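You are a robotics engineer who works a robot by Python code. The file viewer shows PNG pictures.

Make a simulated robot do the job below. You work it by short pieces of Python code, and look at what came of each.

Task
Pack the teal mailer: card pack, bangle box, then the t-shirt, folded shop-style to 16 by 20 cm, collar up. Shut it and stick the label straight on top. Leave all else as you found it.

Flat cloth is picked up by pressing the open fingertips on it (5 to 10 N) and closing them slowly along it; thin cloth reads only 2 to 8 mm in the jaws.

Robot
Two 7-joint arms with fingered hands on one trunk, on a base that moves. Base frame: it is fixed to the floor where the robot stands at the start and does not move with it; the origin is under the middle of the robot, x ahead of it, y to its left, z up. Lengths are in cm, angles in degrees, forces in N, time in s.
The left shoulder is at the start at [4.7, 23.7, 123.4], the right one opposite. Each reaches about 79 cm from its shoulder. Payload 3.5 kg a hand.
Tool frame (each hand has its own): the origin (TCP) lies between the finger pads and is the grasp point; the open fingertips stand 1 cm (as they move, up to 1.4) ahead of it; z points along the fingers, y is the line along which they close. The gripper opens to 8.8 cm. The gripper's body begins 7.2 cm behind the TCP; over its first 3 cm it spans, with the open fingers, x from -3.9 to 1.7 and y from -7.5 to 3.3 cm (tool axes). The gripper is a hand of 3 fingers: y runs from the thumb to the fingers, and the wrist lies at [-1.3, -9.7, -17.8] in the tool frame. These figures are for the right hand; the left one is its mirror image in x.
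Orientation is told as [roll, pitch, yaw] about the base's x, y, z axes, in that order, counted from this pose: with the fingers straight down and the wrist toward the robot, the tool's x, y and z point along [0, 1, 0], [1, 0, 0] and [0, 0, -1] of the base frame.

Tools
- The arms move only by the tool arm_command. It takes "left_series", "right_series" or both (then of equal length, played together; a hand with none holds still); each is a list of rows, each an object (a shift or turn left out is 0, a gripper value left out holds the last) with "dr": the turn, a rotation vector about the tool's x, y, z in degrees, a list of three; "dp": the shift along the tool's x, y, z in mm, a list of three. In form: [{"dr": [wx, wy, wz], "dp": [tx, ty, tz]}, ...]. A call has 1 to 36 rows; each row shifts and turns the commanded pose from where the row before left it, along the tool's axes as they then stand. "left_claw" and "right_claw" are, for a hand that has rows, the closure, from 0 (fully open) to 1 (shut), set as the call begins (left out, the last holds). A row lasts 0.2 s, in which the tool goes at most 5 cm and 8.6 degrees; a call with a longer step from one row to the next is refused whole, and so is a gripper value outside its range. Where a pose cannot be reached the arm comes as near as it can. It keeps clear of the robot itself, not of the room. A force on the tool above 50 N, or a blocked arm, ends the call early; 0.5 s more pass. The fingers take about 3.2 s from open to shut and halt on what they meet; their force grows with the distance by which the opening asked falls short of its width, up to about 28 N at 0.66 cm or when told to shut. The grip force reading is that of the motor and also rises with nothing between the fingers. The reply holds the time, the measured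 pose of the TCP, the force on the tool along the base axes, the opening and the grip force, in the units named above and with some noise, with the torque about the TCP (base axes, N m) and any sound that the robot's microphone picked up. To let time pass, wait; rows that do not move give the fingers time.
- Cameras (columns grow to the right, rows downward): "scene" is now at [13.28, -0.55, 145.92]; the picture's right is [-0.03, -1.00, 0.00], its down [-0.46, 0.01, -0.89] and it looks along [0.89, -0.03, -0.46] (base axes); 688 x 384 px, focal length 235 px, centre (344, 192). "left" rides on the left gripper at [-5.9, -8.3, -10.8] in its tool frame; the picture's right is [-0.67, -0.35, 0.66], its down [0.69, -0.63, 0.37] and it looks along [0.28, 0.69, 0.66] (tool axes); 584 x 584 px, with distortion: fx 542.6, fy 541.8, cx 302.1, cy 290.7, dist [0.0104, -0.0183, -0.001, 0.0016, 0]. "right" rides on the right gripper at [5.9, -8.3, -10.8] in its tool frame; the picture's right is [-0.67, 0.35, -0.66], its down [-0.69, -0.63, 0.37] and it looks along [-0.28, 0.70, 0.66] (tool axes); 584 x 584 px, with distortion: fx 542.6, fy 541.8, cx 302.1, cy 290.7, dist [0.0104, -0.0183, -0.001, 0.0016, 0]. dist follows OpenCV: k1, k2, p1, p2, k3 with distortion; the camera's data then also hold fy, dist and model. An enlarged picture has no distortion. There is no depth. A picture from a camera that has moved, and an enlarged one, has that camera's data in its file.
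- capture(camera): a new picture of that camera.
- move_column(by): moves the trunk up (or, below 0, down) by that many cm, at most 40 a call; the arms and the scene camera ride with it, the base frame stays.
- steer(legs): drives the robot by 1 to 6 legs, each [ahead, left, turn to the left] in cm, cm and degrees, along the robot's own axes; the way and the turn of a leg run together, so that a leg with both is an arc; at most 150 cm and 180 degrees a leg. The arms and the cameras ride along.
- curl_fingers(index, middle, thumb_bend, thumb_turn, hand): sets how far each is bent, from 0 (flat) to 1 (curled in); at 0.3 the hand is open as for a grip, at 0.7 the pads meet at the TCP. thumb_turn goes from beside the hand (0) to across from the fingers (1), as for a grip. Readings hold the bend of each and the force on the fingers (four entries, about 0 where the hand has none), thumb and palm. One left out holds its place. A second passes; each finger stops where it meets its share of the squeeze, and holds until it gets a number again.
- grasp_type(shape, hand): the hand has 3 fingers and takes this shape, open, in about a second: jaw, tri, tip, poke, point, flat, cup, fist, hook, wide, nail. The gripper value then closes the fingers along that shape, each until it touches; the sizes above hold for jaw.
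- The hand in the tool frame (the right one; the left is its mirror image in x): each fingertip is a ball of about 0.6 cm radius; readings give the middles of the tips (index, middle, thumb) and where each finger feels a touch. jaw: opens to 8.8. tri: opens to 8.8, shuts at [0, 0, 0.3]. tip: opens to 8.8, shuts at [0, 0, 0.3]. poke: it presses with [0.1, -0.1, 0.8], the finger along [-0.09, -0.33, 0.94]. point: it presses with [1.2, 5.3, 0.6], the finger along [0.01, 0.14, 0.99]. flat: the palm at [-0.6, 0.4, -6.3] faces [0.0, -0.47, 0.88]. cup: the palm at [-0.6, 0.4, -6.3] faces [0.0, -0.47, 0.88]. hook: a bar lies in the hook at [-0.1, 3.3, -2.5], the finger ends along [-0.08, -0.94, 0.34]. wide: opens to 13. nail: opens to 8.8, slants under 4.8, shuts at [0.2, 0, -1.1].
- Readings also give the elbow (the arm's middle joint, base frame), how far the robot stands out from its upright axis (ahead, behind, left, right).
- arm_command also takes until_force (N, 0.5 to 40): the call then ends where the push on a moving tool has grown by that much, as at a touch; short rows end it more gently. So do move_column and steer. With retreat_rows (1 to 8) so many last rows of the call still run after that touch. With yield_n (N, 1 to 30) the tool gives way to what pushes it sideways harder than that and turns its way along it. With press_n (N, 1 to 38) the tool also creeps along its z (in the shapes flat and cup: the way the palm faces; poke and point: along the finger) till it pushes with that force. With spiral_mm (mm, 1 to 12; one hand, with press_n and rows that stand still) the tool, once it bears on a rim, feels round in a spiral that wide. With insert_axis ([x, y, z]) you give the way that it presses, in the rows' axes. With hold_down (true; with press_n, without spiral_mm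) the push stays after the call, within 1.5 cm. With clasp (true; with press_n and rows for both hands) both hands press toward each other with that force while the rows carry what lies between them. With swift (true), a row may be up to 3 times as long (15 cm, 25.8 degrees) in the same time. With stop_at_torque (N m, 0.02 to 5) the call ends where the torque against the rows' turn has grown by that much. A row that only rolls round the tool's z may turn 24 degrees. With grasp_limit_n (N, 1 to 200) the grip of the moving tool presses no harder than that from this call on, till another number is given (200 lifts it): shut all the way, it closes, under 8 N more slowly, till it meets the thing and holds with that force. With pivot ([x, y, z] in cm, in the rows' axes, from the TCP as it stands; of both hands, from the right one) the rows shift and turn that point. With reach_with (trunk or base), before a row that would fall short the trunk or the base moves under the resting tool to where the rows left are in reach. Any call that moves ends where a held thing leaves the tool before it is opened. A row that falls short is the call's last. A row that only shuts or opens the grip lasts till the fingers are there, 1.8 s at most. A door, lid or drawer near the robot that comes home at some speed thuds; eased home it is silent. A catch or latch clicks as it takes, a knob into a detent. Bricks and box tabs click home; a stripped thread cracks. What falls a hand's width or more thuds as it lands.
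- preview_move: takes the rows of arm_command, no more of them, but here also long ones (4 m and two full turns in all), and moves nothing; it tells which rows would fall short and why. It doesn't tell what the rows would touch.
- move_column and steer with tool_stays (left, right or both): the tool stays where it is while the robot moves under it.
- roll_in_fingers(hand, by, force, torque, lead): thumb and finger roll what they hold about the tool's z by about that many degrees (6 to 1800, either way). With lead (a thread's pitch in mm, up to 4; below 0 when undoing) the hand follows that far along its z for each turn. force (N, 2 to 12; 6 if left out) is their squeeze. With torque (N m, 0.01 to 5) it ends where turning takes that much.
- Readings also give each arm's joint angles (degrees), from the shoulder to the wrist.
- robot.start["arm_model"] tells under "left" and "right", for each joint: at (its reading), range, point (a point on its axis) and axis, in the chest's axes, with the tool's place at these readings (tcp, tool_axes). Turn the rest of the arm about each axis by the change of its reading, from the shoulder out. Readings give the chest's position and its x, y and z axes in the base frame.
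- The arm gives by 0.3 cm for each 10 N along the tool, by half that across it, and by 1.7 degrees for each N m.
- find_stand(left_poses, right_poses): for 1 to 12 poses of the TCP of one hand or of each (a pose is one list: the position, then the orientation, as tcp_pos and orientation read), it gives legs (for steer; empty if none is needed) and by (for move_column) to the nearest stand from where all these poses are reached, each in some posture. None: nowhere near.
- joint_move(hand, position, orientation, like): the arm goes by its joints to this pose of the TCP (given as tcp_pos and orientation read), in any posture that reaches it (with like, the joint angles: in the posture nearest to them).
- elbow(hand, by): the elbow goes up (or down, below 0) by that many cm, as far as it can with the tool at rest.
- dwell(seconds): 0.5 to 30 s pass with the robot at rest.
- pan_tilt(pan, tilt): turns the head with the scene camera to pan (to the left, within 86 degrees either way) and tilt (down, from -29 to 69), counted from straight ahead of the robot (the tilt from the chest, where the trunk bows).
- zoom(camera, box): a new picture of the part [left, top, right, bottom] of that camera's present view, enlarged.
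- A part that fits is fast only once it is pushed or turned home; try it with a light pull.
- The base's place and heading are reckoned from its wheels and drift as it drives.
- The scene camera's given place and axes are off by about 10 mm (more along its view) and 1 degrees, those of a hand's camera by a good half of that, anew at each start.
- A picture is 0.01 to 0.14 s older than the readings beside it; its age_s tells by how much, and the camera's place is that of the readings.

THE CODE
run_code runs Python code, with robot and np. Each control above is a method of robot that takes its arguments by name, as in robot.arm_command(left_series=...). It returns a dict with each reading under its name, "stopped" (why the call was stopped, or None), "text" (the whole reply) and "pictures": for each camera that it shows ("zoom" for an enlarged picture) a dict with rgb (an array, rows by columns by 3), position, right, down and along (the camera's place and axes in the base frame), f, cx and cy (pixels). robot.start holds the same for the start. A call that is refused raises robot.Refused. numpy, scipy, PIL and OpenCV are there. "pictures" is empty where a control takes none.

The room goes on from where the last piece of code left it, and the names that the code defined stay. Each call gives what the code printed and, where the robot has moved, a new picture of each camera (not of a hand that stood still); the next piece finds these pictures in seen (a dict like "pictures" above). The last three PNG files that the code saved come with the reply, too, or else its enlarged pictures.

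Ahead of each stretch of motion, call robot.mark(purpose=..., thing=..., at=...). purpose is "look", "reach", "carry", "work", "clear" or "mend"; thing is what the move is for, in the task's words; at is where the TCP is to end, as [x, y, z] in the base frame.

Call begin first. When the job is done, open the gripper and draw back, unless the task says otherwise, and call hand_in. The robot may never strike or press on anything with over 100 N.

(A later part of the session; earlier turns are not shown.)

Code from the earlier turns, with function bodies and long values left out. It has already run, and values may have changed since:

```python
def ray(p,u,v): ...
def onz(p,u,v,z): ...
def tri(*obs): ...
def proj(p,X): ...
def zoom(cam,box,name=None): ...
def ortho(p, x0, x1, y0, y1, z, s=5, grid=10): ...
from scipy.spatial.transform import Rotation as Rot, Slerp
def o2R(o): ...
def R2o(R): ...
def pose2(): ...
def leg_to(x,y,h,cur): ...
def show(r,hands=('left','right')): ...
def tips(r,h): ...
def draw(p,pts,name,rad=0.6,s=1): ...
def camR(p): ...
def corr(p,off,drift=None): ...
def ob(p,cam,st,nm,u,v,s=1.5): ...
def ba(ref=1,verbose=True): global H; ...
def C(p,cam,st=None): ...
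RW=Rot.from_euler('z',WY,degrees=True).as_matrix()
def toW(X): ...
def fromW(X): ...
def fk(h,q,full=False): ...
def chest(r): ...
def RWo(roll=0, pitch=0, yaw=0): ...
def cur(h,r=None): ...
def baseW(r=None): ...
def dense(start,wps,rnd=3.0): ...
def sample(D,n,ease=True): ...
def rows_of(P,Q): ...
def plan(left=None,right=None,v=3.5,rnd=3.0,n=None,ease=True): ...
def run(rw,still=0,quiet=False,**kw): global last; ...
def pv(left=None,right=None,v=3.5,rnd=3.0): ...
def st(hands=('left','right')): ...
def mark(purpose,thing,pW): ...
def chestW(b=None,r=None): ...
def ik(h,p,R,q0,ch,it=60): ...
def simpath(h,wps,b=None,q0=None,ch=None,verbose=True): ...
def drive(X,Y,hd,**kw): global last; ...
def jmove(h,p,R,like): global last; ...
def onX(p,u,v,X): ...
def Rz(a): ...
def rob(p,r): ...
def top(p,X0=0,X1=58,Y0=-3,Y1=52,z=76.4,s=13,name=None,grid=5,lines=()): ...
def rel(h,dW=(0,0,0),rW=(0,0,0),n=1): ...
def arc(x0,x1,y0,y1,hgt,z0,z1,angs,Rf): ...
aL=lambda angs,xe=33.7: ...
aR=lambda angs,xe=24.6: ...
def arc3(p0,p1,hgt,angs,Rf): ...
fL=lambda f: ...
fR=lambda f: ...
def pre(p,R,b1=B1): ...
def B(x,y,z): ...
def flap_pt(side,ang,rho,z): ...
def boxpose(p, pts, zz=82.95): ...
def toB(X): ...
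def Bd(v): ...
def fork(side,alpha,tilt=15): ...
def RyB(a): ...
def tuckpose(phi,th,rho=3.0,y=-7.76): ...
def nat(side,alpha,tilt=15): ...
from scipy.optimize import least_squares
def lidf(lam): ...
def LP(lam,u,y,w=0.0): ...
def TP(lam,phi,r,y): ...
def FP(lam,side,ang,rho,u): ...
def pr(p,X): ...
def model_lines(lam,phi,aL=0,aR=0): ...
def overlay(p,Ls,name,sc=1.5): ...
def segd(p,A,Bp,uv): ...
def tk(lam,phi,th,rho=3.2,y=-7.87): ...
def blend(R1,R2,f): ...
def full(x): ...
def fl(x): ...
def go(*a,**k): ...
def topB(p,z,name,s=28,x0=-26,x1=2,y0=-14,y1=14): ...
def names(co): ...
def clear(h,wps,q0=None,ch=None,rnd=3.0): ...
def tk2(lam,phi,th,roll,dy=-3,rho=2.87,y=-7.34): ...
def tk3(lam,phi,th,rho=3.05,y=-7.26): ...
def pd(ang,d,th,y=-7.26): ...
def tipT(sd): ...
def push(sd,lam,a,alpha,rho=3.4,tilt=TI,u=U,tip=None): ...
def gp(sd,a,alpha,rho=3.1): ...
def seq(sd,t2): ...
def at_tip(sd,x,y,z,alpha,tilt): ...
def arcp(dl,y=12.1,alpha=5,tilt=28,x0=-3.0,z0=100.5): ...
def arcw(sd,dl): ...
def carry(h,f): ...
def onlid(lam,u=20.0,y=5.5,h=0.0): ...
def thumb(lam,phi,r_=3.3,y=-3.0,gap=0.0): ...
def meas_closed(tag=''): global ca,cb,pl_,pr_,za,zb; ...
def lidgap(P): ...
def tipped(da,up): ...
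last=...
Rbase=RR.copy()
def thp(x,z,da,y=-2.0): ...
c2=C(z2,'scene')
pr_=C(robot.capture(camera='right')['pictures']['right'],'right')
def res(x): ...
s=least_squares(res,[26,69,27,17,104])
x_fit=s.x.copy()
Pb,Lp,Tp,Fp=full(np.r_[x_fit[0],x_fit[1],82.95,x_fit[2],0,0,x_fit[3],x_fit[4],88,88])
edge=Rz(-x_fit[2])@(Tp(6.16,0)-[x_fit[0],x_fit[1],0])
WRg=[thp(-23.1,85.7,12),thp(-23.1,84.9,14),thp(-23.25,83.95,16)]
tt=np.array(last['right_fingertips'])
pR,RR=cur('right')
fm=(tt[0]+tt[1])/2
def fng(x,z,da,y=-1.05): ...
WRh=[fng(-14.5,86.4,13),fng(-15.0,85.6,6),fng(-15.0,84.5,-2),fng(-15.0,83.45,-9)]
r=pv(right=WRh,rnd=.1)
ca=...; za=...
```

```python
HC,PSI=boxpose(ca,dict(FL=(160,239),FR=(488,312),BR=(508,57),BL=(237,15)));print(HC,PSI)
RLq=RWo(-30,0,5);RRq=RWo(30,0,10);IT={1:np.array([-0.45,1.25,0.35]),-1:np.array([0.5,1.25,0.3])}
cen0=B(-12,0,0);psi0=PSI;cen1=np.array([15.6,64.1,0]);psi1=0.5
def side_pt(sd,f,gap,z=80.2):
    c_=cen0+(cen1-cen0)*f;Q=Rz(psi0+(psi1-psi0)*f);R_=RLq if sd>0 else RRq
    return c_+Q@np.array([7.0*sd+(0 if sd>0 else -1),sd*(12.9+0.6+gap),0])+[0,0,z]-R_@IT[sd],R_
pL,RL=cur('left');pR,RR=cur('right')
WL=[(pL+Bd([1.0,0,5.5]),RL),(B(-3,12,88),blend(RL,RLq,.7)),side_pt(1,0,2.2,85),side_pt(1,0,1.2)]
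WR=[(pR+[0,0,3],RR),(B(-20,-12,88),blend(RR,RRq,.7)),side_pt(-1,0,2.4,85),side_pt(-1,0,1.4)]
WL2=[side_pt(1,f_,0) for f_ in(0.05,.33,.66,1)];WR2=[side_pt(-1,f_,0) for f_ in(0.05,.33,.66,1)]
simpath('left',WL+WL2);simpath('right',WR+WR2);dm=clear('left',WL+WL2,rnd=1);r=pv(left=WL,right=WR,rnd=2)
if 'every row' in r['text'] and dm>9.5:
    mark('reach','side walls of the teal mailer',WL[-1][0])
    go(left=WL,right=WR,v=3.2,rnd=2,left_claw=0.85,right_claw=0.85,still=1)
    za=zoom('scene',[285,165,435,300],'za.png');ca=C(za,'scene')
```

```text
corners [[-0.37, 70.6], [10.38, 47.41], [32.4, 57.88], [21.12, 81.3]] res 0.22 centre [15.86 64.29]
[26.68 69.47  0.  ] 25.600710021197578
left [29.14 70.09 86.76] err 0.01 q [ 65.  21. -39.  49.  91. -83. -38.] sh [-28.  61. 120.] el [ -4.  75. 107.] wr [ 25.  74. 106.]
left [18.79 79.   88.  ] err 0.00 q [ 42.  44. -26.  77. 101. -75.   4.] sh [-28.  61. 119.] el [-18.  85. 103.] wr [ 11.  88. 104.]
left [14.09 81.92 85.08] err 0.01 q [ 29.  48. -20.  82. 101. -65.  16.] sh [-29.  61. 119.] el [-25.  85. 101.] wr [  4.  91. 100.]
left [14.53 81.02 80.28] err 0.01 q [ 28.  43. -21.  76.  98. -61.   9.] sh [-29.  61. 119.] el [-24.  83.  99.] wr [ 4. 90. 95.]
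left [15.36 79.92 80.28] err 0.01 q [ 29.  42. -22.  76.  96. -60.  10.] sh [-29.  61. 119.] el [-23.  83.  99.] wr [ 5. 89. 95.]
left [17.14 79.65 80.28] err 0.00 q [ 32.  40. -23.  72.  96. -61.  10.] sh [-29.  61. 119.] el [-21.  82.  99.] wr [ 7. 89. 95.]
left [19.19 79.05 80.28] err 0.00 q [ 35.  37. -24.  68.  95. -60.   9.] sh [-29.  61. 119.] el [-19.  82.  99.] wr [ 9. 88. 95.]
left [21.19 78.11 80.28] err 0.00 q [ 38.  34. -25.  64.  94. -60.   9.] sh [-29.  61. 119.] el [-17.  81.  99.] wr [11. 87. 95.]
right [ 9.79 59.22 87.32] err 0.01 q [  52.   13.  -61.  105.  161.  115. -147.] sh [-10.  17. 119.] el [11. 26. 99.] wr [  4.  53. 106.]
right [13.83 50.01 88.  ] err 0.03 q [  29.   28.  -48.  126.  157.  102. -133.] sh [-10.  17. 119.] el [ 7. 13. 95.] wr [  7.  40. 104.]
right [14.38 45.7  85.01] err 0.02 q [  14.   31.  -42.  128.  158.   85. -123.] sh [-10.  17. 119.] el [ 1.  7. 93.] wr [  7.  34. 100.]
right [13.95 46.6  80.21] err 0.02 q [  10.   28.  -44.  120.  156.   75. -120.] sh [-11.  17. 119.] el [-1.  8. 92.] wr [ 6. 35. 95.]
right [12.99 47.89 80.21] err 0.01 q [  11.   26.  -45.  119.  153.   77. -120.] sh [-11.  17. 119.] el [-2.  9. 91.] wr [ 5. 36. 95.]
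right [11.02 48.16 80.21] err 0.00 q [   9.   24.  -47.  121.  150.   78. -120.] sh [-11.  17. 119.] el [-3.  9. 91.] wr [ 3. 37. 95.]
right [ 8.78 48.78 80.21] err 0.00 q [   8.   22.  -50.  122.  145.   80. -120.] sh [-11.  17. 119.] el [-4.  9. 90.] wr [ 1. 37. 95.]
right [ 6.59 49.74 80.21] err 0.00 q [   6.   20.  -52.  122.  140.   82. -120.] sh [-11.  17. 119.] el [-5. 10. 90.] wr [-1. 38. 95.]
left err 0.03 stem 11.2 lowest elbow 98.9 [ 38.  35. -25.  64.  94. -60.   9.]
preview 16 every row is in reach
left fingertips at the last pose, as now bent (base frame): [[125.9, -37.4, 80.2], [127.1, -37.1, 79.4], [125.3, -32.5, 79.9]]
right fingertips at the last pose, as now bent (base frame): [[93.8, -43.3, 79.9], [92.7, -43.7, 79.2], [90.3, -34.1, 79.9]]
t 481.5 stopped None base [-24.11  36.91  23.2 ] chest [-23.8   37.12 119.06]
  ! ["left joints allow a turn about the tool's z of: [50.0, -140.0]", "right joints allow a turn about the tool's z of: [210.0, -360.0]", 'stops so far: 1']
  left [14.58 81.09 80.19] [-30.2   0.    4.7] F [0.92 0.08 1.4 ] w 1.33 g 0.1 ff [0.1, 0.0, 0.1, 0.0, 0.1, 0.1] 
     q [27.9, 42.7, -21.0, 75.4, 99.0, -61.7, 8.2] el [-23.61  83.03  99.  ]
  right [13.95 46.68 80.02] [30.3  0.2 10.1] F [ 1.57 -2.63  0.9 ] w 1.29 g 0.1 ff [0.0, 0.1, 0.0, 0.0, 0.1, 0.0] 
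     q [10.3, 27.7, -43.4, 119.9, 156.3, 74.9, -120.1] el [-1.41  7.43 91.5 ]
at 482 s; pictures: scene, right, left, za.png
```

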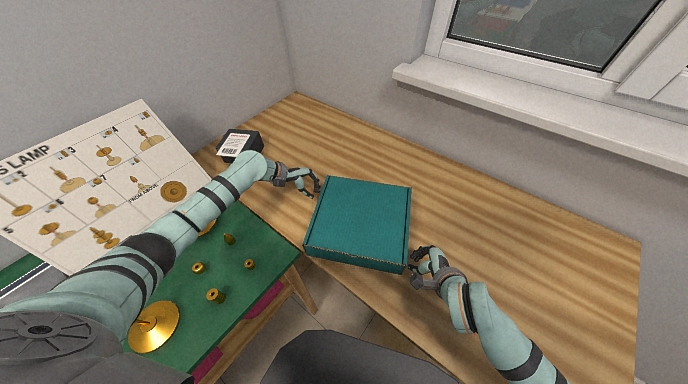

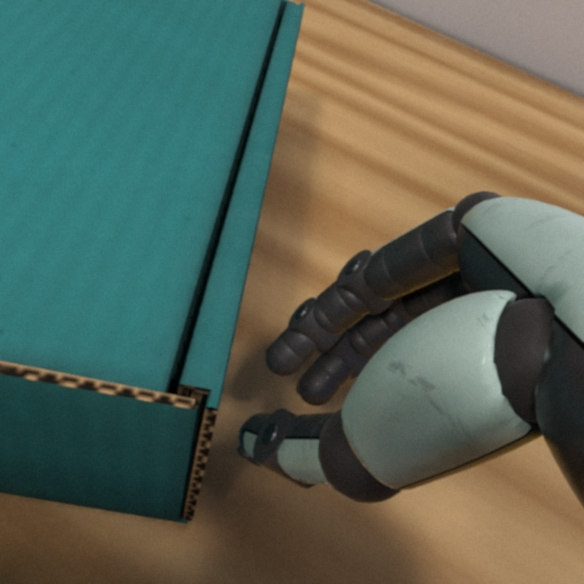

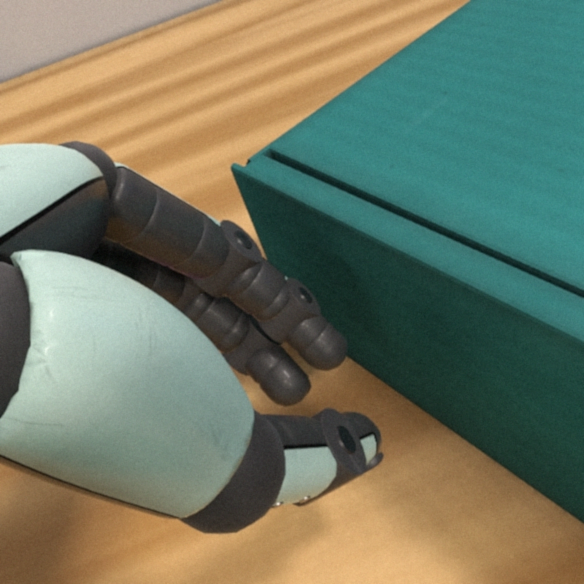

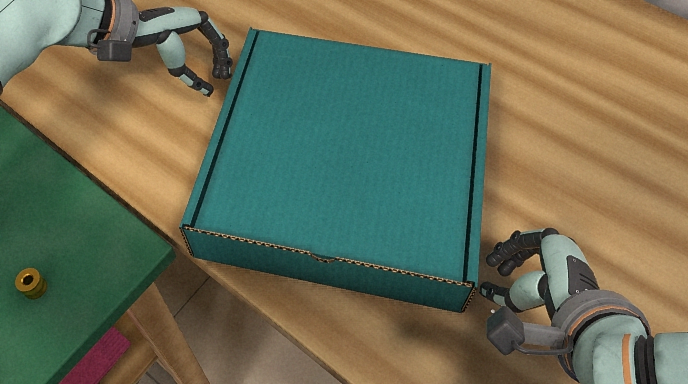

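```python
mark('mend','teal mailer',WL2[-1][0])
go(left=WL2,right=WR2,v=1.0,rnd=0.3,until_force=14,still=1)
za=zoom('scene',[285,160,435,295],'za.png');ca=C(za,'scene')
zl=zoom('scene',[212,120,272,172],'zl.png');cz=C(zl,'scene')
```

```text
t 485.8 stopped None base [-24.11  36.91  23.2 ] chest [-23.8   37.13 119.07]
  ! ["left joints allow a turn about the tool's z of: [40.0, -120.0]", "right joints allow a turn about the tool's z of: [60.0, -360.0]", 'stops so far: 1']
  left [21.15 78.17 80.22] [-29.8   0.    5.2] F [1.33 0.13 1.5 ] w 1.29 g 0.0 ff [0.0, 0.0, 0.0, 0.1, 0.1, 0.0] 
     q [37.9, 35.0, -25.0, 65.1, 93.4, -59.8, 10.1] el [-17.32  80.98  99.3 ]
  right [ 6.59 49.71 80.14] [29.8  0.1 10.1] F [ 1.26 -1.88  0.6 ] w 1.44 g 0.1 ff [0.2, 0.1, 0.1, 0.0, 0.0, 0.1] 
     q [6.4, 19.7, -52.8, 122.3, 139.7, 83.4, -120.1] el [-5.48 10.19 89.7 ]
at 486 s; pictures: scene, right, left, za.png, zl.png
```

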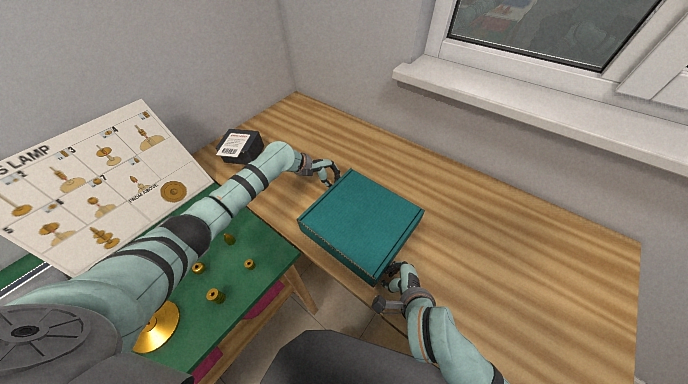

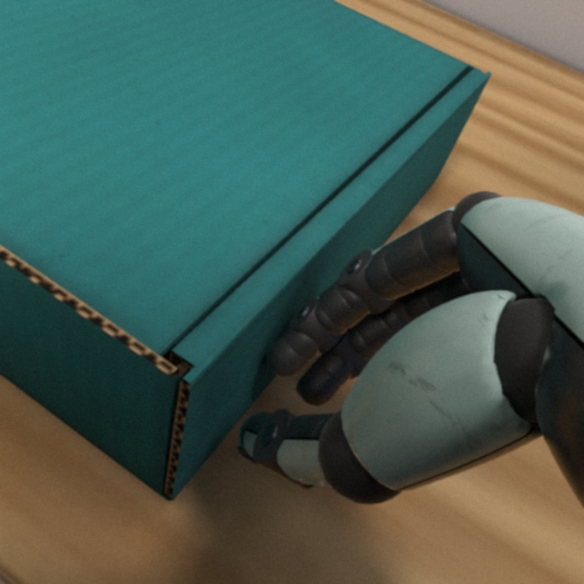

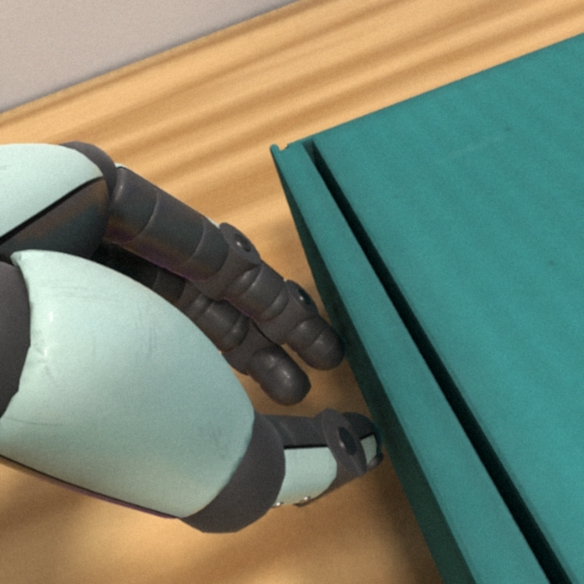

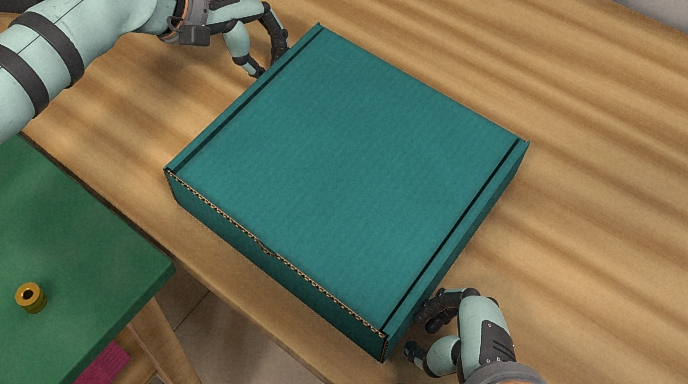

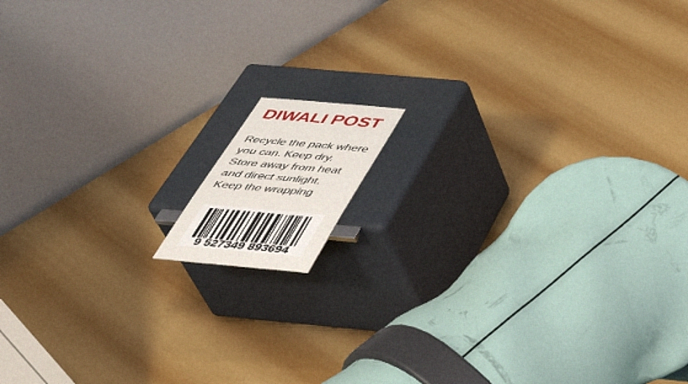

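```python
HC,PSI=boxpose(ca,dict(FL=(164,168),FR=(389,337),BR=(530,142),BL=(319,23)));print(HC,PSI)
zb=zoom('scene',[0,85,280,300],'zb.png');cb=C(zb,'scene')
labpx=[(152,258),(309,273),(406,110),(261,97)]
for zz_ in(83.0,83.5,84.0):
    Q=np.array([toW(onz(cz,*q_,zz_)) for q_ in labpx]);print(zz_,Q[:,:2].round(2).tolist(),[np.linalg.norm(Q[i]-Q[(i+1)%4]).round(2) for i in range(4)],
      [np.degrees(np.arctan2(*(Q[j]-Q[i])[1::-1])).round(1) for i,j in((0,3),(1,2),(1,0),(2,3))])
print('plate',[toW(onz(cz,*q_,83.5)).round(2) for q_ in[(155,222),(355,238),(359,228)]])
print('base',[toW(onz(cz,*q_,76.1)).round(2) for q_ in[(214,314),(400,331),(510,194)]],'top',[toW(onz(cz,*q_,83.5)).round(2) for q_ in[(148,207),(248,65),(467,82)]])
```

```text
corners [[3.93, 77.15], [3.96, 51.39], [27.74, 51.06], [27.87, 76.86]] res 0.25 centre [15.85 64.12]
[27.85 64.03  0.  ] -0.40346030340136335
83.0 [[4.84, 117.32], [8.69, 110.58], [18.68, 116.41], [14.9, 123.19]] [np.float64(7.76), np.float64(11.57), np.float64(7.76), np.float64(11.64)] [np.float64(30.3), np.float64(30.3), np.float64(119.7), np.float64(119.2)]
83.5 [[4.68, 116.67], [8.49, 109.99], [18.4, 115.77], [14.64, 122.48]] [np.float64(7.69), np.float64(11.47), np.float64(7.69), np.float64(11.53)] [np.float64(30.3), np.float64(30.3), np.float64(119.7), np.float64(119.2)]
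84.0 [[4.52, 116.01], [8.3, 109.4], [18.11, 115.12], [14.39, 121.77]] [np.float64(7.62), np.float64(11.36), np.float64(7.62), np.float64(11.43)] [np.float64(30.3), np.float64(30.3), np.float64(119.7), np.float64(119.2)]
plate [array([  6.16, 118.7 ,  83.5 ]), array([ 11.19, 110.21,  83.5 ]), array([ 11.72, 110.62,  83.5 ])]
base [array([  6.65, 120.2 ,  76.1 ]), array([ 11.66, 111.61,  76.1 ]), array([ 21.63, 115.14,  76.1 ])] top [array([  6.55, 119.89,  83.5 ]), array([ 15.76, 125.2 ,  83.5 ]), array([ 21.62, 115.05,  83.5 ])]
at 486 s; pictures: zb.png
```

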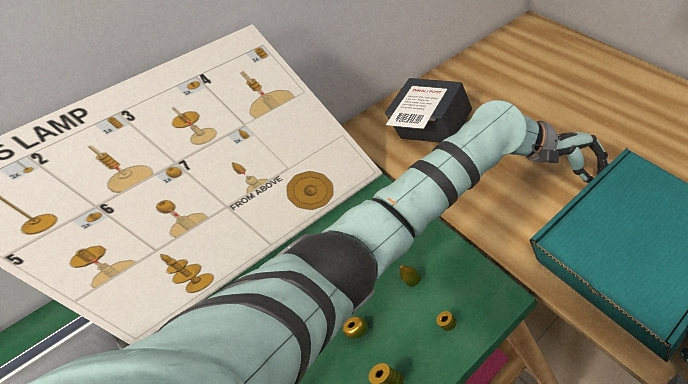

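```python
br=toW(onz(cb,383,173,76.3));b2=toW(onz(cb,135,343,76.3));print('board bottom',br.round(1),b2.round(1))
dB=(br-b2)/np.linalg.norm(br-b2)
def rayW(c,u,v): o_,d_=ray(c,u,v);return toW(o_),RW.T@d_
o_,d_=rayW(cb,251,25);t_=((br-o_)@dB)/(d_@dB);trc=o_+t_*d_;print('top right',trc.round(1))
nB=np.cross(dB,trc-br);nB/=np.linalg.norm(nB)
o_,d_=rayW(cb,0,134);t_=((br-o_)@nB)/(d_@nB);print('top edge further',(o_+t_*d_).round(1),nB.round(2))
print('green table edge',[toW(onz(cb,*q_,76)).round(1) for q_ in[(535,298),(388,176)]])
```

```text
board bottom [ -1.1 114.6  76.3] [-42.9 115.1  76.3]
top right [ -0.8 134.2 100.5]
top edge further [-33.2 134.6 100.5] [-0.01 -0.78  0.63]
green table edge [array([-0.9, 72.9, 76. ]), array([ -0.9, 113.5,  76. ])]
at 486 s; pictures: none, as the robot has not moved
```

```python
def palmup(hd,t): return RWo(0,90-t,hd+180)
LH=30.3;LE=np.array([6.58,113.33,83.5]);ld=Rz(LH)@[1,0,0]
Rg=palmup(LH,12);print(Rg.round(2))
G=LE+1.0*ld;PG=G-6.0*Rg[:,2]
pL,RL=cur('left')
print('angle',np.degrees(Rot.from_matrix(Rg@RL.T).as_rotvec()))
WL=[(pL+[-1,2,3],RL),(np.array([14,88,89.]),blend(RL,Rg,.35)),(np.array([4,103,88.]),blend(RL,Rg,.85)),(PG,Rg)]
Rp_=palmup(PSI,30)
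WL2=[(G,Rg),(G-3*ld+[0,0,5],Rg),(np.array([6,90,93.]),palmup(15,22)),(np.array([11,64,92.]),Rp_),(np.array([11,64,85.]),Rp_)]
simpath('left',WL+WL2);clear('left',WL+WL2)
r=pv(left=WL)
```

```text
[[ 0.5  -0.18  0.84]
 [-0.86 -0.1   0.49]
 [ 0.   -0.98 -0.21]]
angle [ 114.84   -0.88 -137.82]
left [20.15 80.17 83.22] err 0.00 q [ 38.  39. -24.  68.  96. -63.  13.] sh [-29.  61. 119.] el [-18.  83. 100.] wr [10. 89. 98.]
left [14. 88. 89.] err 0.03 q [ 44.  52. -28.  79. 100. -89. -22.] sh [-28.  61. 119.] el [-19.  87. 106.] wr [  9.  91. 108.]
left [  4. 103.  88.] err 0.03 q [  17.   69.  -20.   96.   71.  -65. -106.] sh [-29.  61. 119.] el [-33.  89. 108.] wr [ -5.  95. 104.]
left [  2.38 110.87  84.75] err 0.02 q [  15.   68.  -23.   76.   73.  -37. -158.] sh [-29.  61. 119.] el [-34.  89. 107.] wr [-10. 102.  98.]
left [  7.44 113.83  83.5 ] err 0.03 q [  34.   64.  -41.   56.   86.  -32. -172.] sh [-29.  61. 119.] el [-27.  89. 108.] wr [ -5. 105.  97.]
left [  4.85 112.32  88.5 ] err 0.03 q [  28.   76.  -39.   74.   82.  -34. -157.] sh [-29.  61. 119.] el [-31.  90. 112.] wr [ -8. 103. 102.]
left [ 6. 90. 93.] err 0.02 q [  28.   86.  -40.  119.   73.  -59. -122.] sh [-29.  61. 119.] el [-33.  91. 116.] wr [ -6.  85. 109.]
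left [11. 64. 92.] err 0.00 q [  52.   50.  -59.  129.   78. -103.  -89.] sh [-28.  61. 119.] el [-16.  86. 107.] wr [  0.  63. 109.]
left [11. 64. 85.] err 0.02 q [ 44.  46. -62. 122.  64. -94. -97.] sh [-28.  61. 119.] el [-18.  85. 103.] wr [  0.  63. 102.]
left err 0.03 stem 10.8 lowest elbow 99.2 [  38.   43.  -56.  122.   64.  -99. -100.]
preview 30 every row is in reach
left fingertips at the last pose, as now bent (base frame): [[154.3, -18.8, 83.4], [153.2, -19.6, 83.5], [154.2, -19.4, 86.1]]
at 486 s; pictures: scene
```

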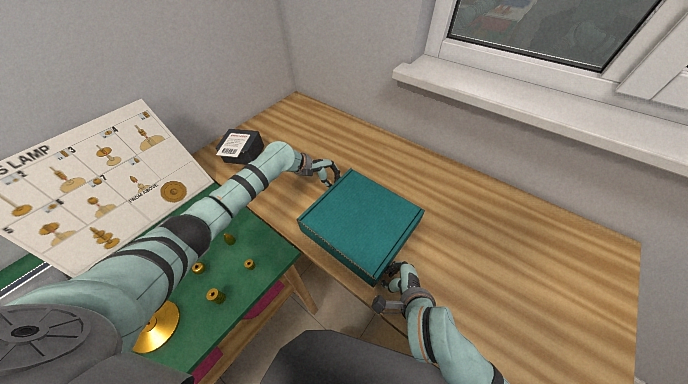

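```python
Rg=palmup(LH,15);PG=G-5.5*Rg[:,2]
WL=[(pL+[-1,2,3],RL),(np.array([14,88,89.5]),blend(RL,Rg,.35)),(np.array([5,103,89.]),blend(RL,Rg,.85)),(PG,Rg)]
simpath('left',WL+[(G,Rg)]);dm=clear('left',WL+[(G,Rg)])
r=pv(left=WL+[(G,Rg)])
pR,RR=cur('right');RRp=RWo(0,-20,65)
WR=[(pR+[0,-1.5,4],RR),(np.array([17,49,90.]),RRp)]
simpath('right',WR+[(np.array([20,62,87.]),RRp),(np.array([20,62,84.]),RRp),(np.array([11,62,84.]),RRp)]);r2=pv(left=WL,right=WR)
if 'every row' in r['text'] and 'every row' in r2['text'] and dm>10:
    mark('reach','label',PG)
    go(left=WL,right=WR,v=3.5,rnd=2.5,left_claw=0.66,right_claw=0.85,still=1)
    pl_=C(robot.capture(camera='left')['pictures']['left'],'left')
    zl=zoom('scene',[195,110,275,180],'zl.png')
```

```text
left [20.15 80.17 83.22] err 0.00 q [ 38.  39. -24.  68.  96. -63.  13.] sh [-29.  61. 119.] el [-18.  83. 100.] wr [10. 89. 98.]
left [14.  88.  89.5] err 0.03 q [ 45.  52. -27.  78. 103. -90. -22.] sh [-28.  61. 119.] el [-19.  87. 107.] wr [  9.  91. 109.]
left [  5. 103.  89.] err 0.03 q [  20.   68.  -19.   93.   76.  -72. -108.] sh [-29.  61. 119.] el [-32.  89. 108.] wr [ -4.  95. 105.]
left [  2.86 111.15  84.92] err 0.01 q [  16.   65.  -18.   74.   75.  -46. -161.] sh [-29.  61. 119.] el [-33.  88. 106.] wr [ -9. 103.  99.]
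left [  7.44 113.83  83.5 ] err 0.03 q [  33.   61.  -32.   55.   84.  -41. -172.] sh [-29.  61. 119.] el [-26.  89. 106.] wr [ -5. 105.  97.]
left err 0.03 stem 9.9 lowest elbow 99.2 [  32.   61.  -31.   55.   83.  -42. -172.]
preview 31 every row is in reach
left fingertips at the last pose, as now bent (base frame): [[157.9, -23.4, 82.1], [156.8, -24.1, 82.2], [157.9, -24.1, 84.7]]
right [ 6.59 48.21 84.14] err 0.01 q [   8.   22.  -51.  131.  140.   92. -125.] sh [-11.  17. 119.] el [-4. 10. 90.] wr [-1. 37. 99.]
right [17. 49. 90.] err 0.03 q [  77.   57. -100.  126.  163.   51.  -99.] sh [ -9.  18. 120.] el [ 20.  11. 117.] wr [ 12.  35. 103.]
right [20. 62. 87.] err 0.03 q [  98.   26. -121.   97.  163.   44.  -64.] sh [ -9.  18. 121.] el [ 19.  29. 122.] wr [ 15.  48. 100.]
right [20. 62. 84.] err 0.02 q [  94.   24. -121.   93.  160.   44.  -64.] sh [ -9.  18. 121.] el [ 19.  29. 119.] wr [15. 48. 97.]
right [11. 62. 84.] err 0.02 q [  96.   17. -122.  104.  160.   63.  -70.] sh [ -9.  18. 121.] el [ 17.  32. 119.] wr [ 6. 48. 97.]
preview 30 every row is in reach
left fingertips at the last pose, as now bent (base frame): [[154.6, -19.2, 83.5], [153.5, -19.9, 83.7], [154.7, -19.9, 86.2]]
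right fingertips at the last pose, as now bent (base frame): [[95.9, -41.6, 90.2], [95.5, -42.9, 90.2], [93.4, -41.3, 89.4]]
at 486 s; pictures: scene
```

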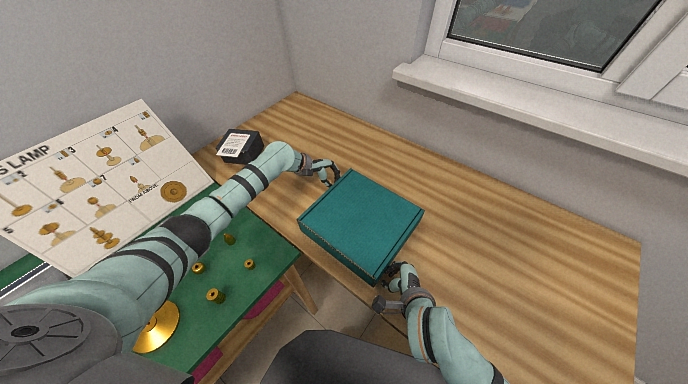

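```python
Rg=palmup(LH,11);PG=G-5.0*Rg[:,2]
WL=[(pL+[-1,2,3],RL),(np.array([14,88,89.5]),blend(RL,Rg,.35)),(np.array([6,103,89.5]),blend(RL,Rg,.85)),(PG,Rg)]
dm=clear('left',WL+[(G,Rg)]);r=pv(left=WL+[(G,Rg)])
RRp=RWo(45,0,25)
WR=[(pR+[0,-1.5,4],RR),(np.array([16,48,89.]),RRp)]
simpath('right',WR+[(np.array([20,62,87.]),RRp),(np.array([20,62,84.]),RRp),(np.array([11,62,84.]),RRp)]);r2=pv(left=WL,right=WR)
if 'every row' in r['text'] and 'every row' in r2['text'] and dm>10:
    mark('reach','label',PG)
    go(left=WL,right=WR,v=3.5,rnd=2.5,left_claw=0.66,right_claw=0.85,still=1)
    pl_=C(robot.capture(camera='left')['pictures']['left'],'left')
    zl=zoom('scene',[195,110,275,180],'zl.png')
```

```text
left err 0.03 stem 10.7 lowest elbow 99.2 [  33.   64.  -40.   57.   85.  -31. -172.]
preview 31 every row is in reach
left fingertips at the last pose, as now bent (base frame): [[157.9, -23.4, 82.1], [156.8, -24.2, 82.2], [157.8, -24.0, 84.8]]
right [ 6.59 48.21 84.14] err 0.01 q [   8.   22.  -51.  131.  140.   92. -125.] sh [-11.  17. 119.] el [-4. 10. 90.] wr [-1. 37. 99.]
right [16. 48. 89.] err 0.03 q [ 67.  61. -95. 124. 164.  41. -46.] sh [ -9.  18. 120.] el [ 18.   7. 114.] wr [ 13.  32. 101.]
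right [20. 62. 87.] err 0.02 q [  89.   33. -113.   95.  164.   36.  -16.] sh [ -9.  18. 121.] el [ 20.  24. 118.] wr [17. 46. 99.]
right [20. 62. 84.] err 0.02 q [  84.   30. -112.   91.  161.   35.  -16.] sh [ -9.  18. 120.] el [ 20.  25. 115.] wr [17. 46. 96.]
right [11. 62. 84.] err 0.02 q [  85.   25. -114.  103.  158.   55.  -22.] sh [ -9.  18. 120.] el [ 19.  27. 114.] wr [ 8. 46. 96.]
preview 30 every row is in reach
left fingertips at the last pose, as now bent (base frame): [[154.9, -19.6, 83.1], [153.9, -20.4, 83.2], [154.9, -20.2, 85.7]]
right fingertips at the last pose, as now bent (base frame): [[94.6, -41.6, 89.1], [93.7, -42.1, 88.1], [92.8, -39.6, 88.9]]
t 492.3 stopped None base [-24.11  36.91  23.2 ] chest [-23.82  37.16 119.16]
  ! ["left joints allow a turn about the tool's z of: [160.0, -10.0]", "right joints allow a turn about the tool's z of: [10.0, -280.0]", 'stops so far: 1']
  left [  3.23 111.42  84.46] [   1.    79.  -148.7] F [-0.3   0.75 -2.3 ] w 2.81 g 0.1 ff [0.0, 0.1, 0.1, 0.0, 0.0, 0.0] 
     q [17.0, 67.7, -24.7, 73.4, 74.2, -35.1, -161.0] el [-33.07  88.43 107.2 ]
  right [16.03 47.98 88.97] [44.9  0.2 24.9] F [ 0.88 -0.22 -0.4 ] w 1.44 g 0.1 ff [0.1, 0.1, 0.0, 0.0, 0.1, 0.0] 
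     q [68.1, 60.8, -96.7, 124.8, 163.0, 42.0, -44.2] el [ 18.61   6.98 114.6 ]
at 492 s; pictures: scene, right, left, zl.png
```

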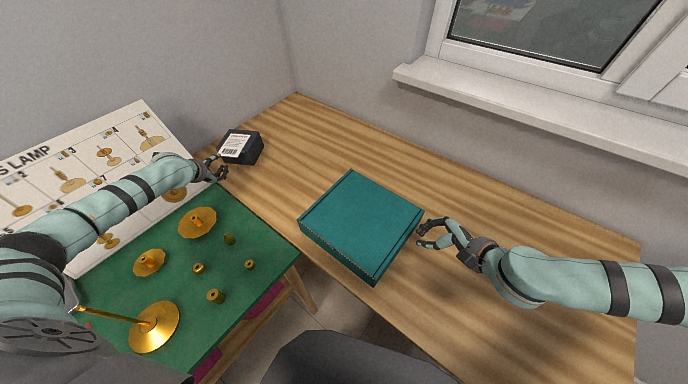

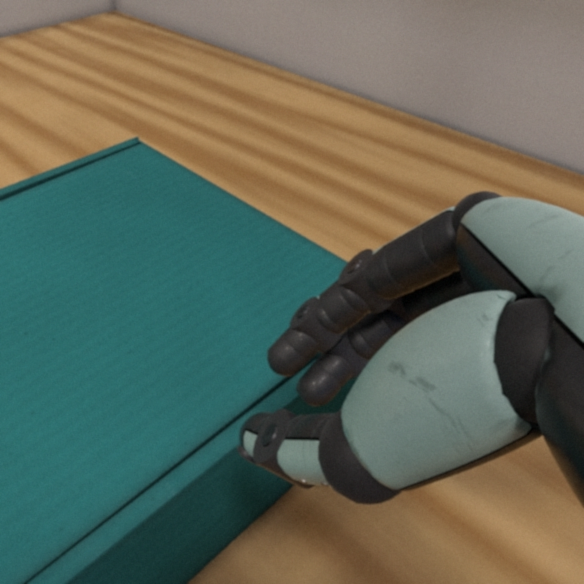

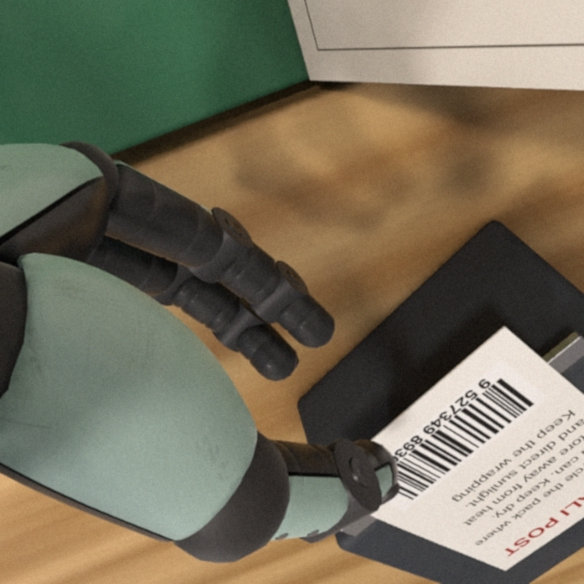

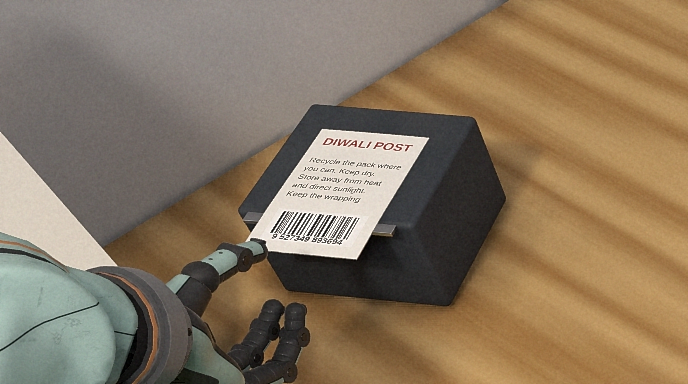

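```python
c3=C(zl,'scene')
for nm,a_,b_ in [('lab1',(505,326),(152,258)),('lab3',(505,570),(406,110))]:
    X_,e_=tri((pl_,*a_),(cz,*b_));print(nm,toW(X_).round(2),np.round(e_,2))
X_,e_=tri((pl_,515,378),(cz,196,208));print('bar',toW(X_).round(2),e_)
for zz_ in(83.2,83.5,83.8): print(zz_,[toW(onz(pl_,*q_,zz_)).round(2) for q_ in[(505,326),(372,439),(505,570),(578,334)]])
print(last['left_fingertips'])
```

```text
lab1 [  4.67 116.8   83.27] [0.12 0.12]
lab3 [ 18.44 115.86  83.35] [0.07 0.07]
bar [  7.55 117.37  83.3 ] [0.5828852796616141, 0.5828852796616716]
83.2 [array([  4.59, 116.73,  83.2 ]), array([  7.14, 112.26,  83.2 ]), array([ 18.64, 115.87,  83.2 ]), array([  5.99, 118.93,  83.2 ])]
83.5 [array([  4.27, 116.59,  83.5 ]), array([  6.74, 112.24,  83.5 ]), array([ 17.92, 115.74,  83.5 ]), array([  5.63, 118.72,  83.5 ])]
83.8 [array([  3.95, 116.44,  83.8 ]), array([  6.35, 112.22,  83.8 ]), array([ 17.19, 115.62,  83.8 ]), array([  5.27, 118.51,  83.8 ])]
[[-0.58, 2.11, 0.4], [0.87, 2.13, 0.31], [0.03, -2.15, 0.35]]
at 492 s; pictures: none, as the robot has not moved
```

```python
LE=np.array([6.62,113.5,83.3]);G=LE+1.0*ld
mark('reach','label',G)
go(left=[(G,Rg)],v=1.6,until_force=8,quiet=True)
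if not last['stopped']:
    run({'left':[dict(dp=[0,0,0],dr=[0,0,0])]*4},left_claw=1.0,grasp_limit_n=20)
print(last['stopped'],last['left_fingertips'],cur('left')[0]-G)
zl=zoom('scene',[195,110,275,180],'zl.png')
```

```text
t 496.9 stopped None base [-24.11  36.91  23.2 ] chest [-23.76  37.14 119.1 ]
  ! ['left_mean force: [1.95, 2.0, -1.32]', 'left_touch: [[-0.33, -0.18, 0.21], [0.97, -0.08, 0.12], [-0.04, -0.23, 0.24]]', 'right_mean force: [-0.91, -0.96, 0.16]', "left joints allow a turn about the tool's z of: [120.0, 0.0]", 'stops so far: 1']
  left [  7.56 113.95  83.39] [  -0.5   79.  -150.3] F [-1.    2.35  1.1 ] w 0.0 g 19.9 ff [11.5, 4.0, 0.1, 0.0, 18.5, 0.0] 
     q [36.1, 66.5, -48.8, 56.5, 90.2, -26.7, -173.0] el [-26.39  89.36 108.8 ]
None [[-0.36, 0.23, 0.3], [0.88, 0.31, 0.1], [-0.02, -0.46, 0.21]] [ 0.07 -0.05  0.09]
at 497 s; pictures: scene, left, zl.png
```

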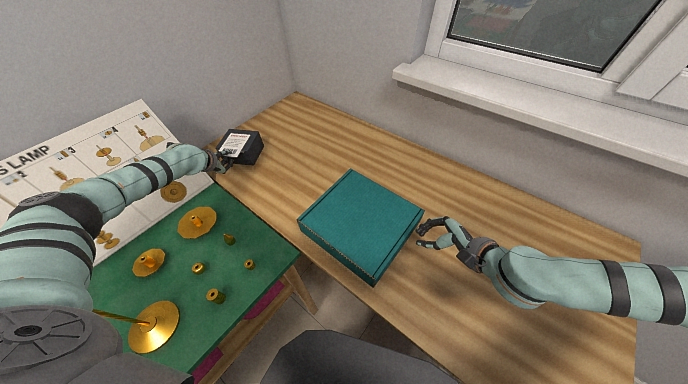

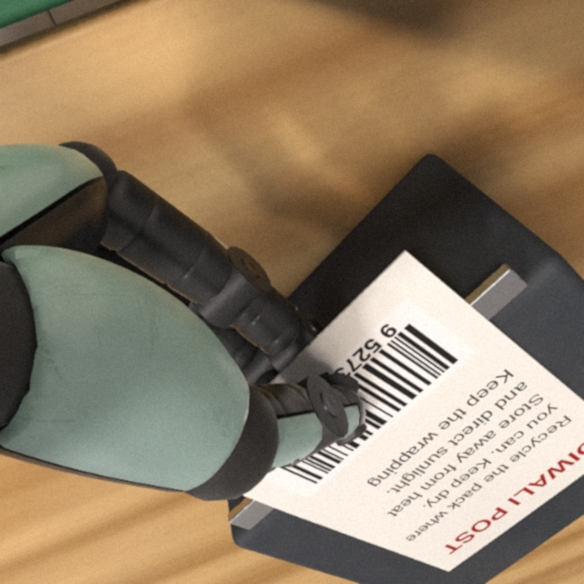

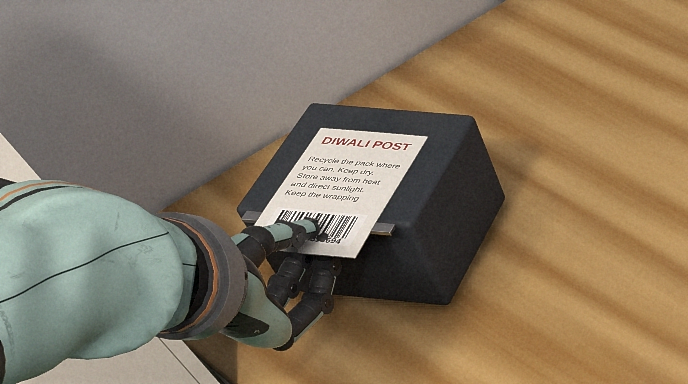

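```python
pL,RL=cur('left')
mark('carry','label',pL+[0,0,4]-0.5*ld)
go(left=[(pL+[0,0,1.5],Rg),(pL+[0,0,4]-0.5*ld,Rg)],v=0.7,rnd=0.5,until_force=9,still=2)
zl=zoom('scene',[195,105,275,175],'zl.png')
```

```text
t 500.0 stopped None base [-24.11  36.91  23.2 ] chest [-23.76  37.18 119.1 ]
  ! ['left_mean force: [-0.32, 1.33, -2.07]', 'left_touch: [[-0.52, -0.07, 0.26], [0.87, -0.12, 0.17], [-0.05, -0.09, 0.15]]', 'right_mean force: [-1.29, -1.06, 0.49]', "left joints allow a turn about the tool's z of: [160.0, 0.0]", 'stops so far: 1']
  left [  7.02 113.65  87.31] [  -0.5   78.9 -150.3] F [-1.4   0.09 -1.6 ] w 0.0 g 19.9 ff [12.2, 4.7, 0.0, 0.1, 16.4, 0.0] 
     q [35.7, 73.4, -48.7, 65.8, 86.9, -29.7, -163.5] el [-28.38  90.33 111.7 ]
at 500 s; pictures: scene, left, zl.png
```

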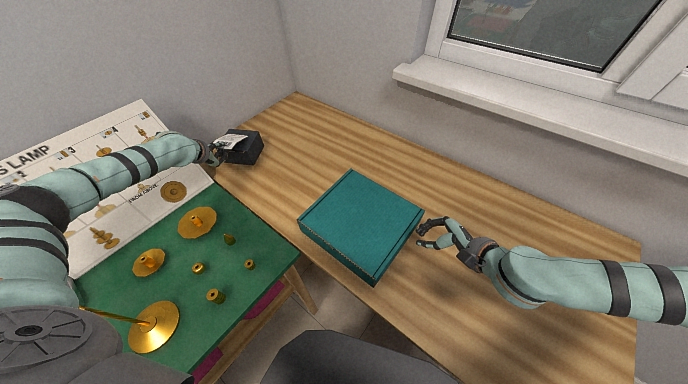

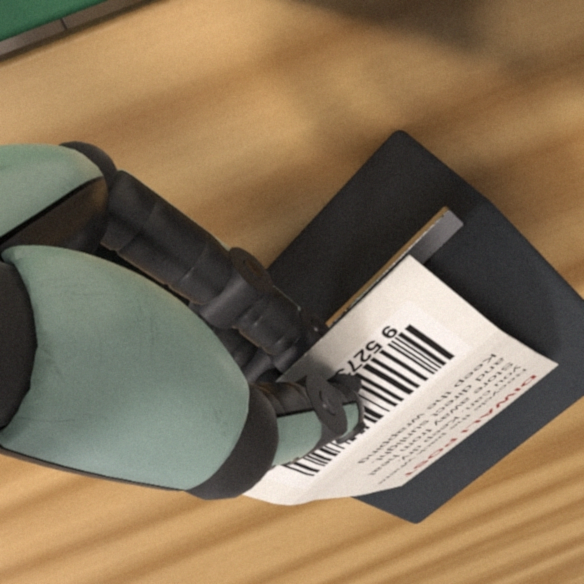

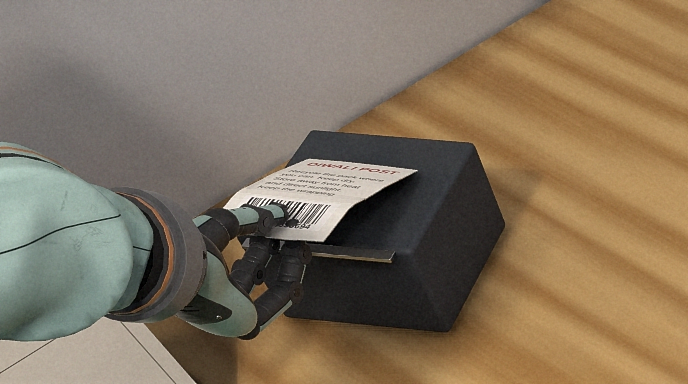

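```python
pL,RL=cur('left');Rp_=palmup(PSI,26)
WL=[(pL+[0,0,6]-1*ld,Rg),(np.array([7,90,96.]),palmup(15,20)),(np.array([11.3,64.1,95.]),Rp_)]
simpath('left',WL);dm=clear('left',WL);r=pv(left=WL)
if 'every row' in r['text'] and dm>10:
    mark('carry','label',WL[-1][0])
    go(left=WL,v=3.0,rnd=3,still=3)
    pl_=C(robot.capture(camera='left')['pictures']['left'],'left');pr_=C(robot.capture(camera='right')['pictures']['right'],'right')
    zl=zoom('scene',[295,160,435,290],'zl.png');c3=C(zl,'scene')
```

```text
left [  6.16 113.15  93.31] err 0.02 q [  36.   82.  -48.   76.   88.  -34. -156.] sh [-29.  61. 119.] el [-31.  91. 116.] wr [ -7. 104. 106.]
left [ 7. 90. 96.] err 0.01 q [  37.   90.  -47.  120.   74.  -56. -120.] sh [-29.  61. 119.] el [-32.  91. 119.] wr [ -6.  85. 111.]
left [11.3 64.1 95. ] err 0.00 q [ 58.  54. -62. 133.  77. -99. -86.] sh [-28.  61. 120.] el [-16.  87. 110.] wr [ -0.  63. 111.]
left err 0.03 stem 16.9 lowest elbow 110.1 [ 58.  54. -62. 133.  77. -99. -86.]
preview 18 every row is in reach
left fingertips at the last pose, as now bent (base frame): [[109.3, -34.2, 94.7], [107.9, -34.2, 94.6], [108.8, -34.5, 95.3]]
t 505.2 stopped None base [-24.11  36.91  23.2 ] chest [-23.71  37.06 119.1 ]
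  ! ['left_mean force: [1.46, -1.39, -1.6]', 'left_touch: [[-0.47, -0.06, 0.32], [0.81, 0.06, 0.07], [-0.14, -0.07, 0.23]]', 'right_mean force: [-1.78, -1.23, 0.36]', "left joints allow a turn about the tool's z of: [120.0, -190.0]", 'stops so far: 1']
  left [11.36 64.12 94.98] [ -0.1  64.1 179.5] F [ 0.96  1.18 -1.7 ] w 0.0 g 20.1 ff [11.9, 5.0, 0.1, 0.1, 16.9, 0.0] 
     q [58.2, 54.9, -62.6, 133.5, 76.7, -98.2, -85.7] el [-15.78  87.23 110.7 ]
at 505 s; pictures: scene, left, zl.png
```

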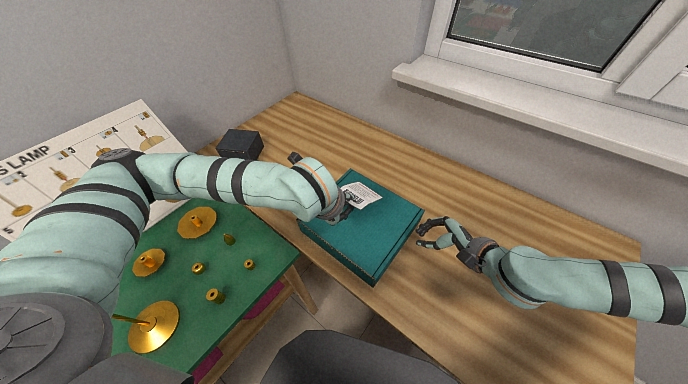

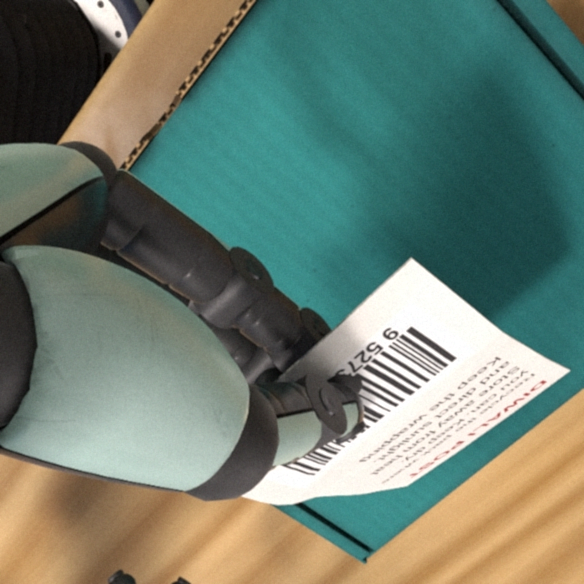

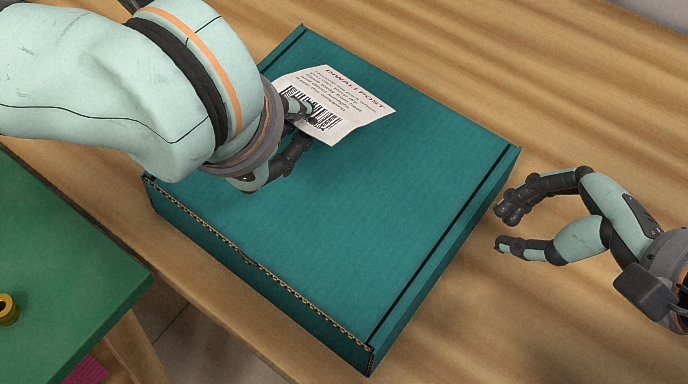

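```python
z4=zoom('scene',[335,175,390,215],'z4.png');c4=C(z4,'scene')
Q={}
for nm,a_,b_ in [('nl',(412,258),(272,82)),('fl',(570,371),(331,62)),('fr',(408,484),(396,111)),('nr',(244,497),(332,146))]:
    X_,e_=tri((pl_,*a_),(c3,*b_));Q[nm]=toW(X_);print(nm,Q[nm].round(2),np.round(e_,2))
for a_,b_ in(('fl','fr'),('nl','nr')): d_=Q[a_]-Q[b_];print(a_,b_,np.linalg.norm(d_).round(2),'heading',(np.degrees(np.arctan2(d_[1],d_[0]))-90).round(1),'dz',d_[2].round(2))
print('BR by left cam',toW(onz(pl_,366,563,82.95)).round(2))
for a_,b_ in(((500,0),(584,100)),((252,2),(122,168))):
    d_=toW(onz(pl_,*a_,82.95))-toW(onz(pl_,*b_,82.95));print('edge heading',np.degrees(np.arctan2(d_[1],d_[0])).round(1))
```

```text
nl [11.13 67.73 95.65] [0.95 0.95]
fl [20.62 68.08 89.44] [0.26 0.26]
fr [19.75 60.53 89.4 ] [0.11 0.11]
nr [11.08 60.79 95.28] [0.55 0.55]
fl fr 7.6 heading -6.5 dz 0.04
nl nr 6.95 heading -0.4 dz 0.37
BR by left cam [27.49 51.35 82.95]
edge heading 179.4
edge heading 89.0
at 505 s; pictures: z4.png
```

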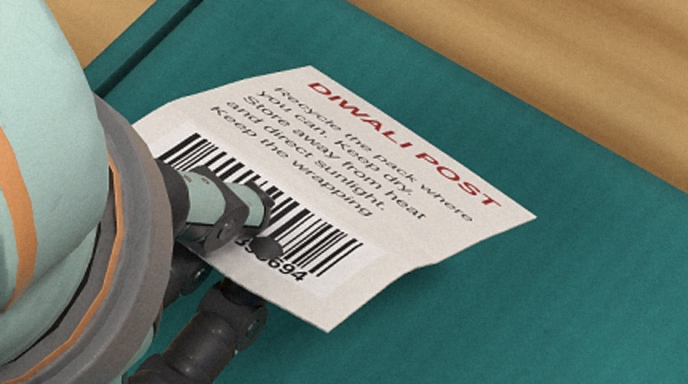

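```python
z5=zoom('left',[330,230,584,520],'z5.png');c5=C(z5,'left');print(z5['rgb'].shape)
def pn_(c,a,b): n_=np.cross(rayW(c,*a)[1],rayW(c,*b)[1]);return n_/np.linalg.norm(n_)
def hdg(d_): d_=d_*np.sign(d_[1]);return (np.degrees(np.arctan2(d_[1],d_[0]))-90).round(1),np.degrees(np.arcsin(d_[2]/np.linalg.norm(d_))).round(1)
ns=pn_(c4,(309,66),(537,216));nl=pn_(pl_,(570,371),(408,485))
print('far',hdg(np.cross(ns,[0,0,1])),hdg(np.cross(nl,[0,0,1])),hdg(np.cross(ns,nl)))
ns=pn_(c4,(245,283),(330,332));nl=pn_(pl_,(412,258),(283,372))
print('near',hdg(np.cross(ns,[0,0,1])),hdg(np.cross(nl,[0,0,1])),hdg(np.cross(ns,nl)))
```

```text
(584, 584, 3)
far (np.float64(-3.7), np.float64(-0.0)) (np.float64(-5.1), np.float64(-0.0)) (np.float64(0.2), np.float64(6.0))
near (np.float64(2.6), np.float64(0.0)) (np.float64(-3.5), np.float64(-0.0)) (np.float64(-23.8), np.float64(-38.5))
at 505 s; pictures: z5.png
```

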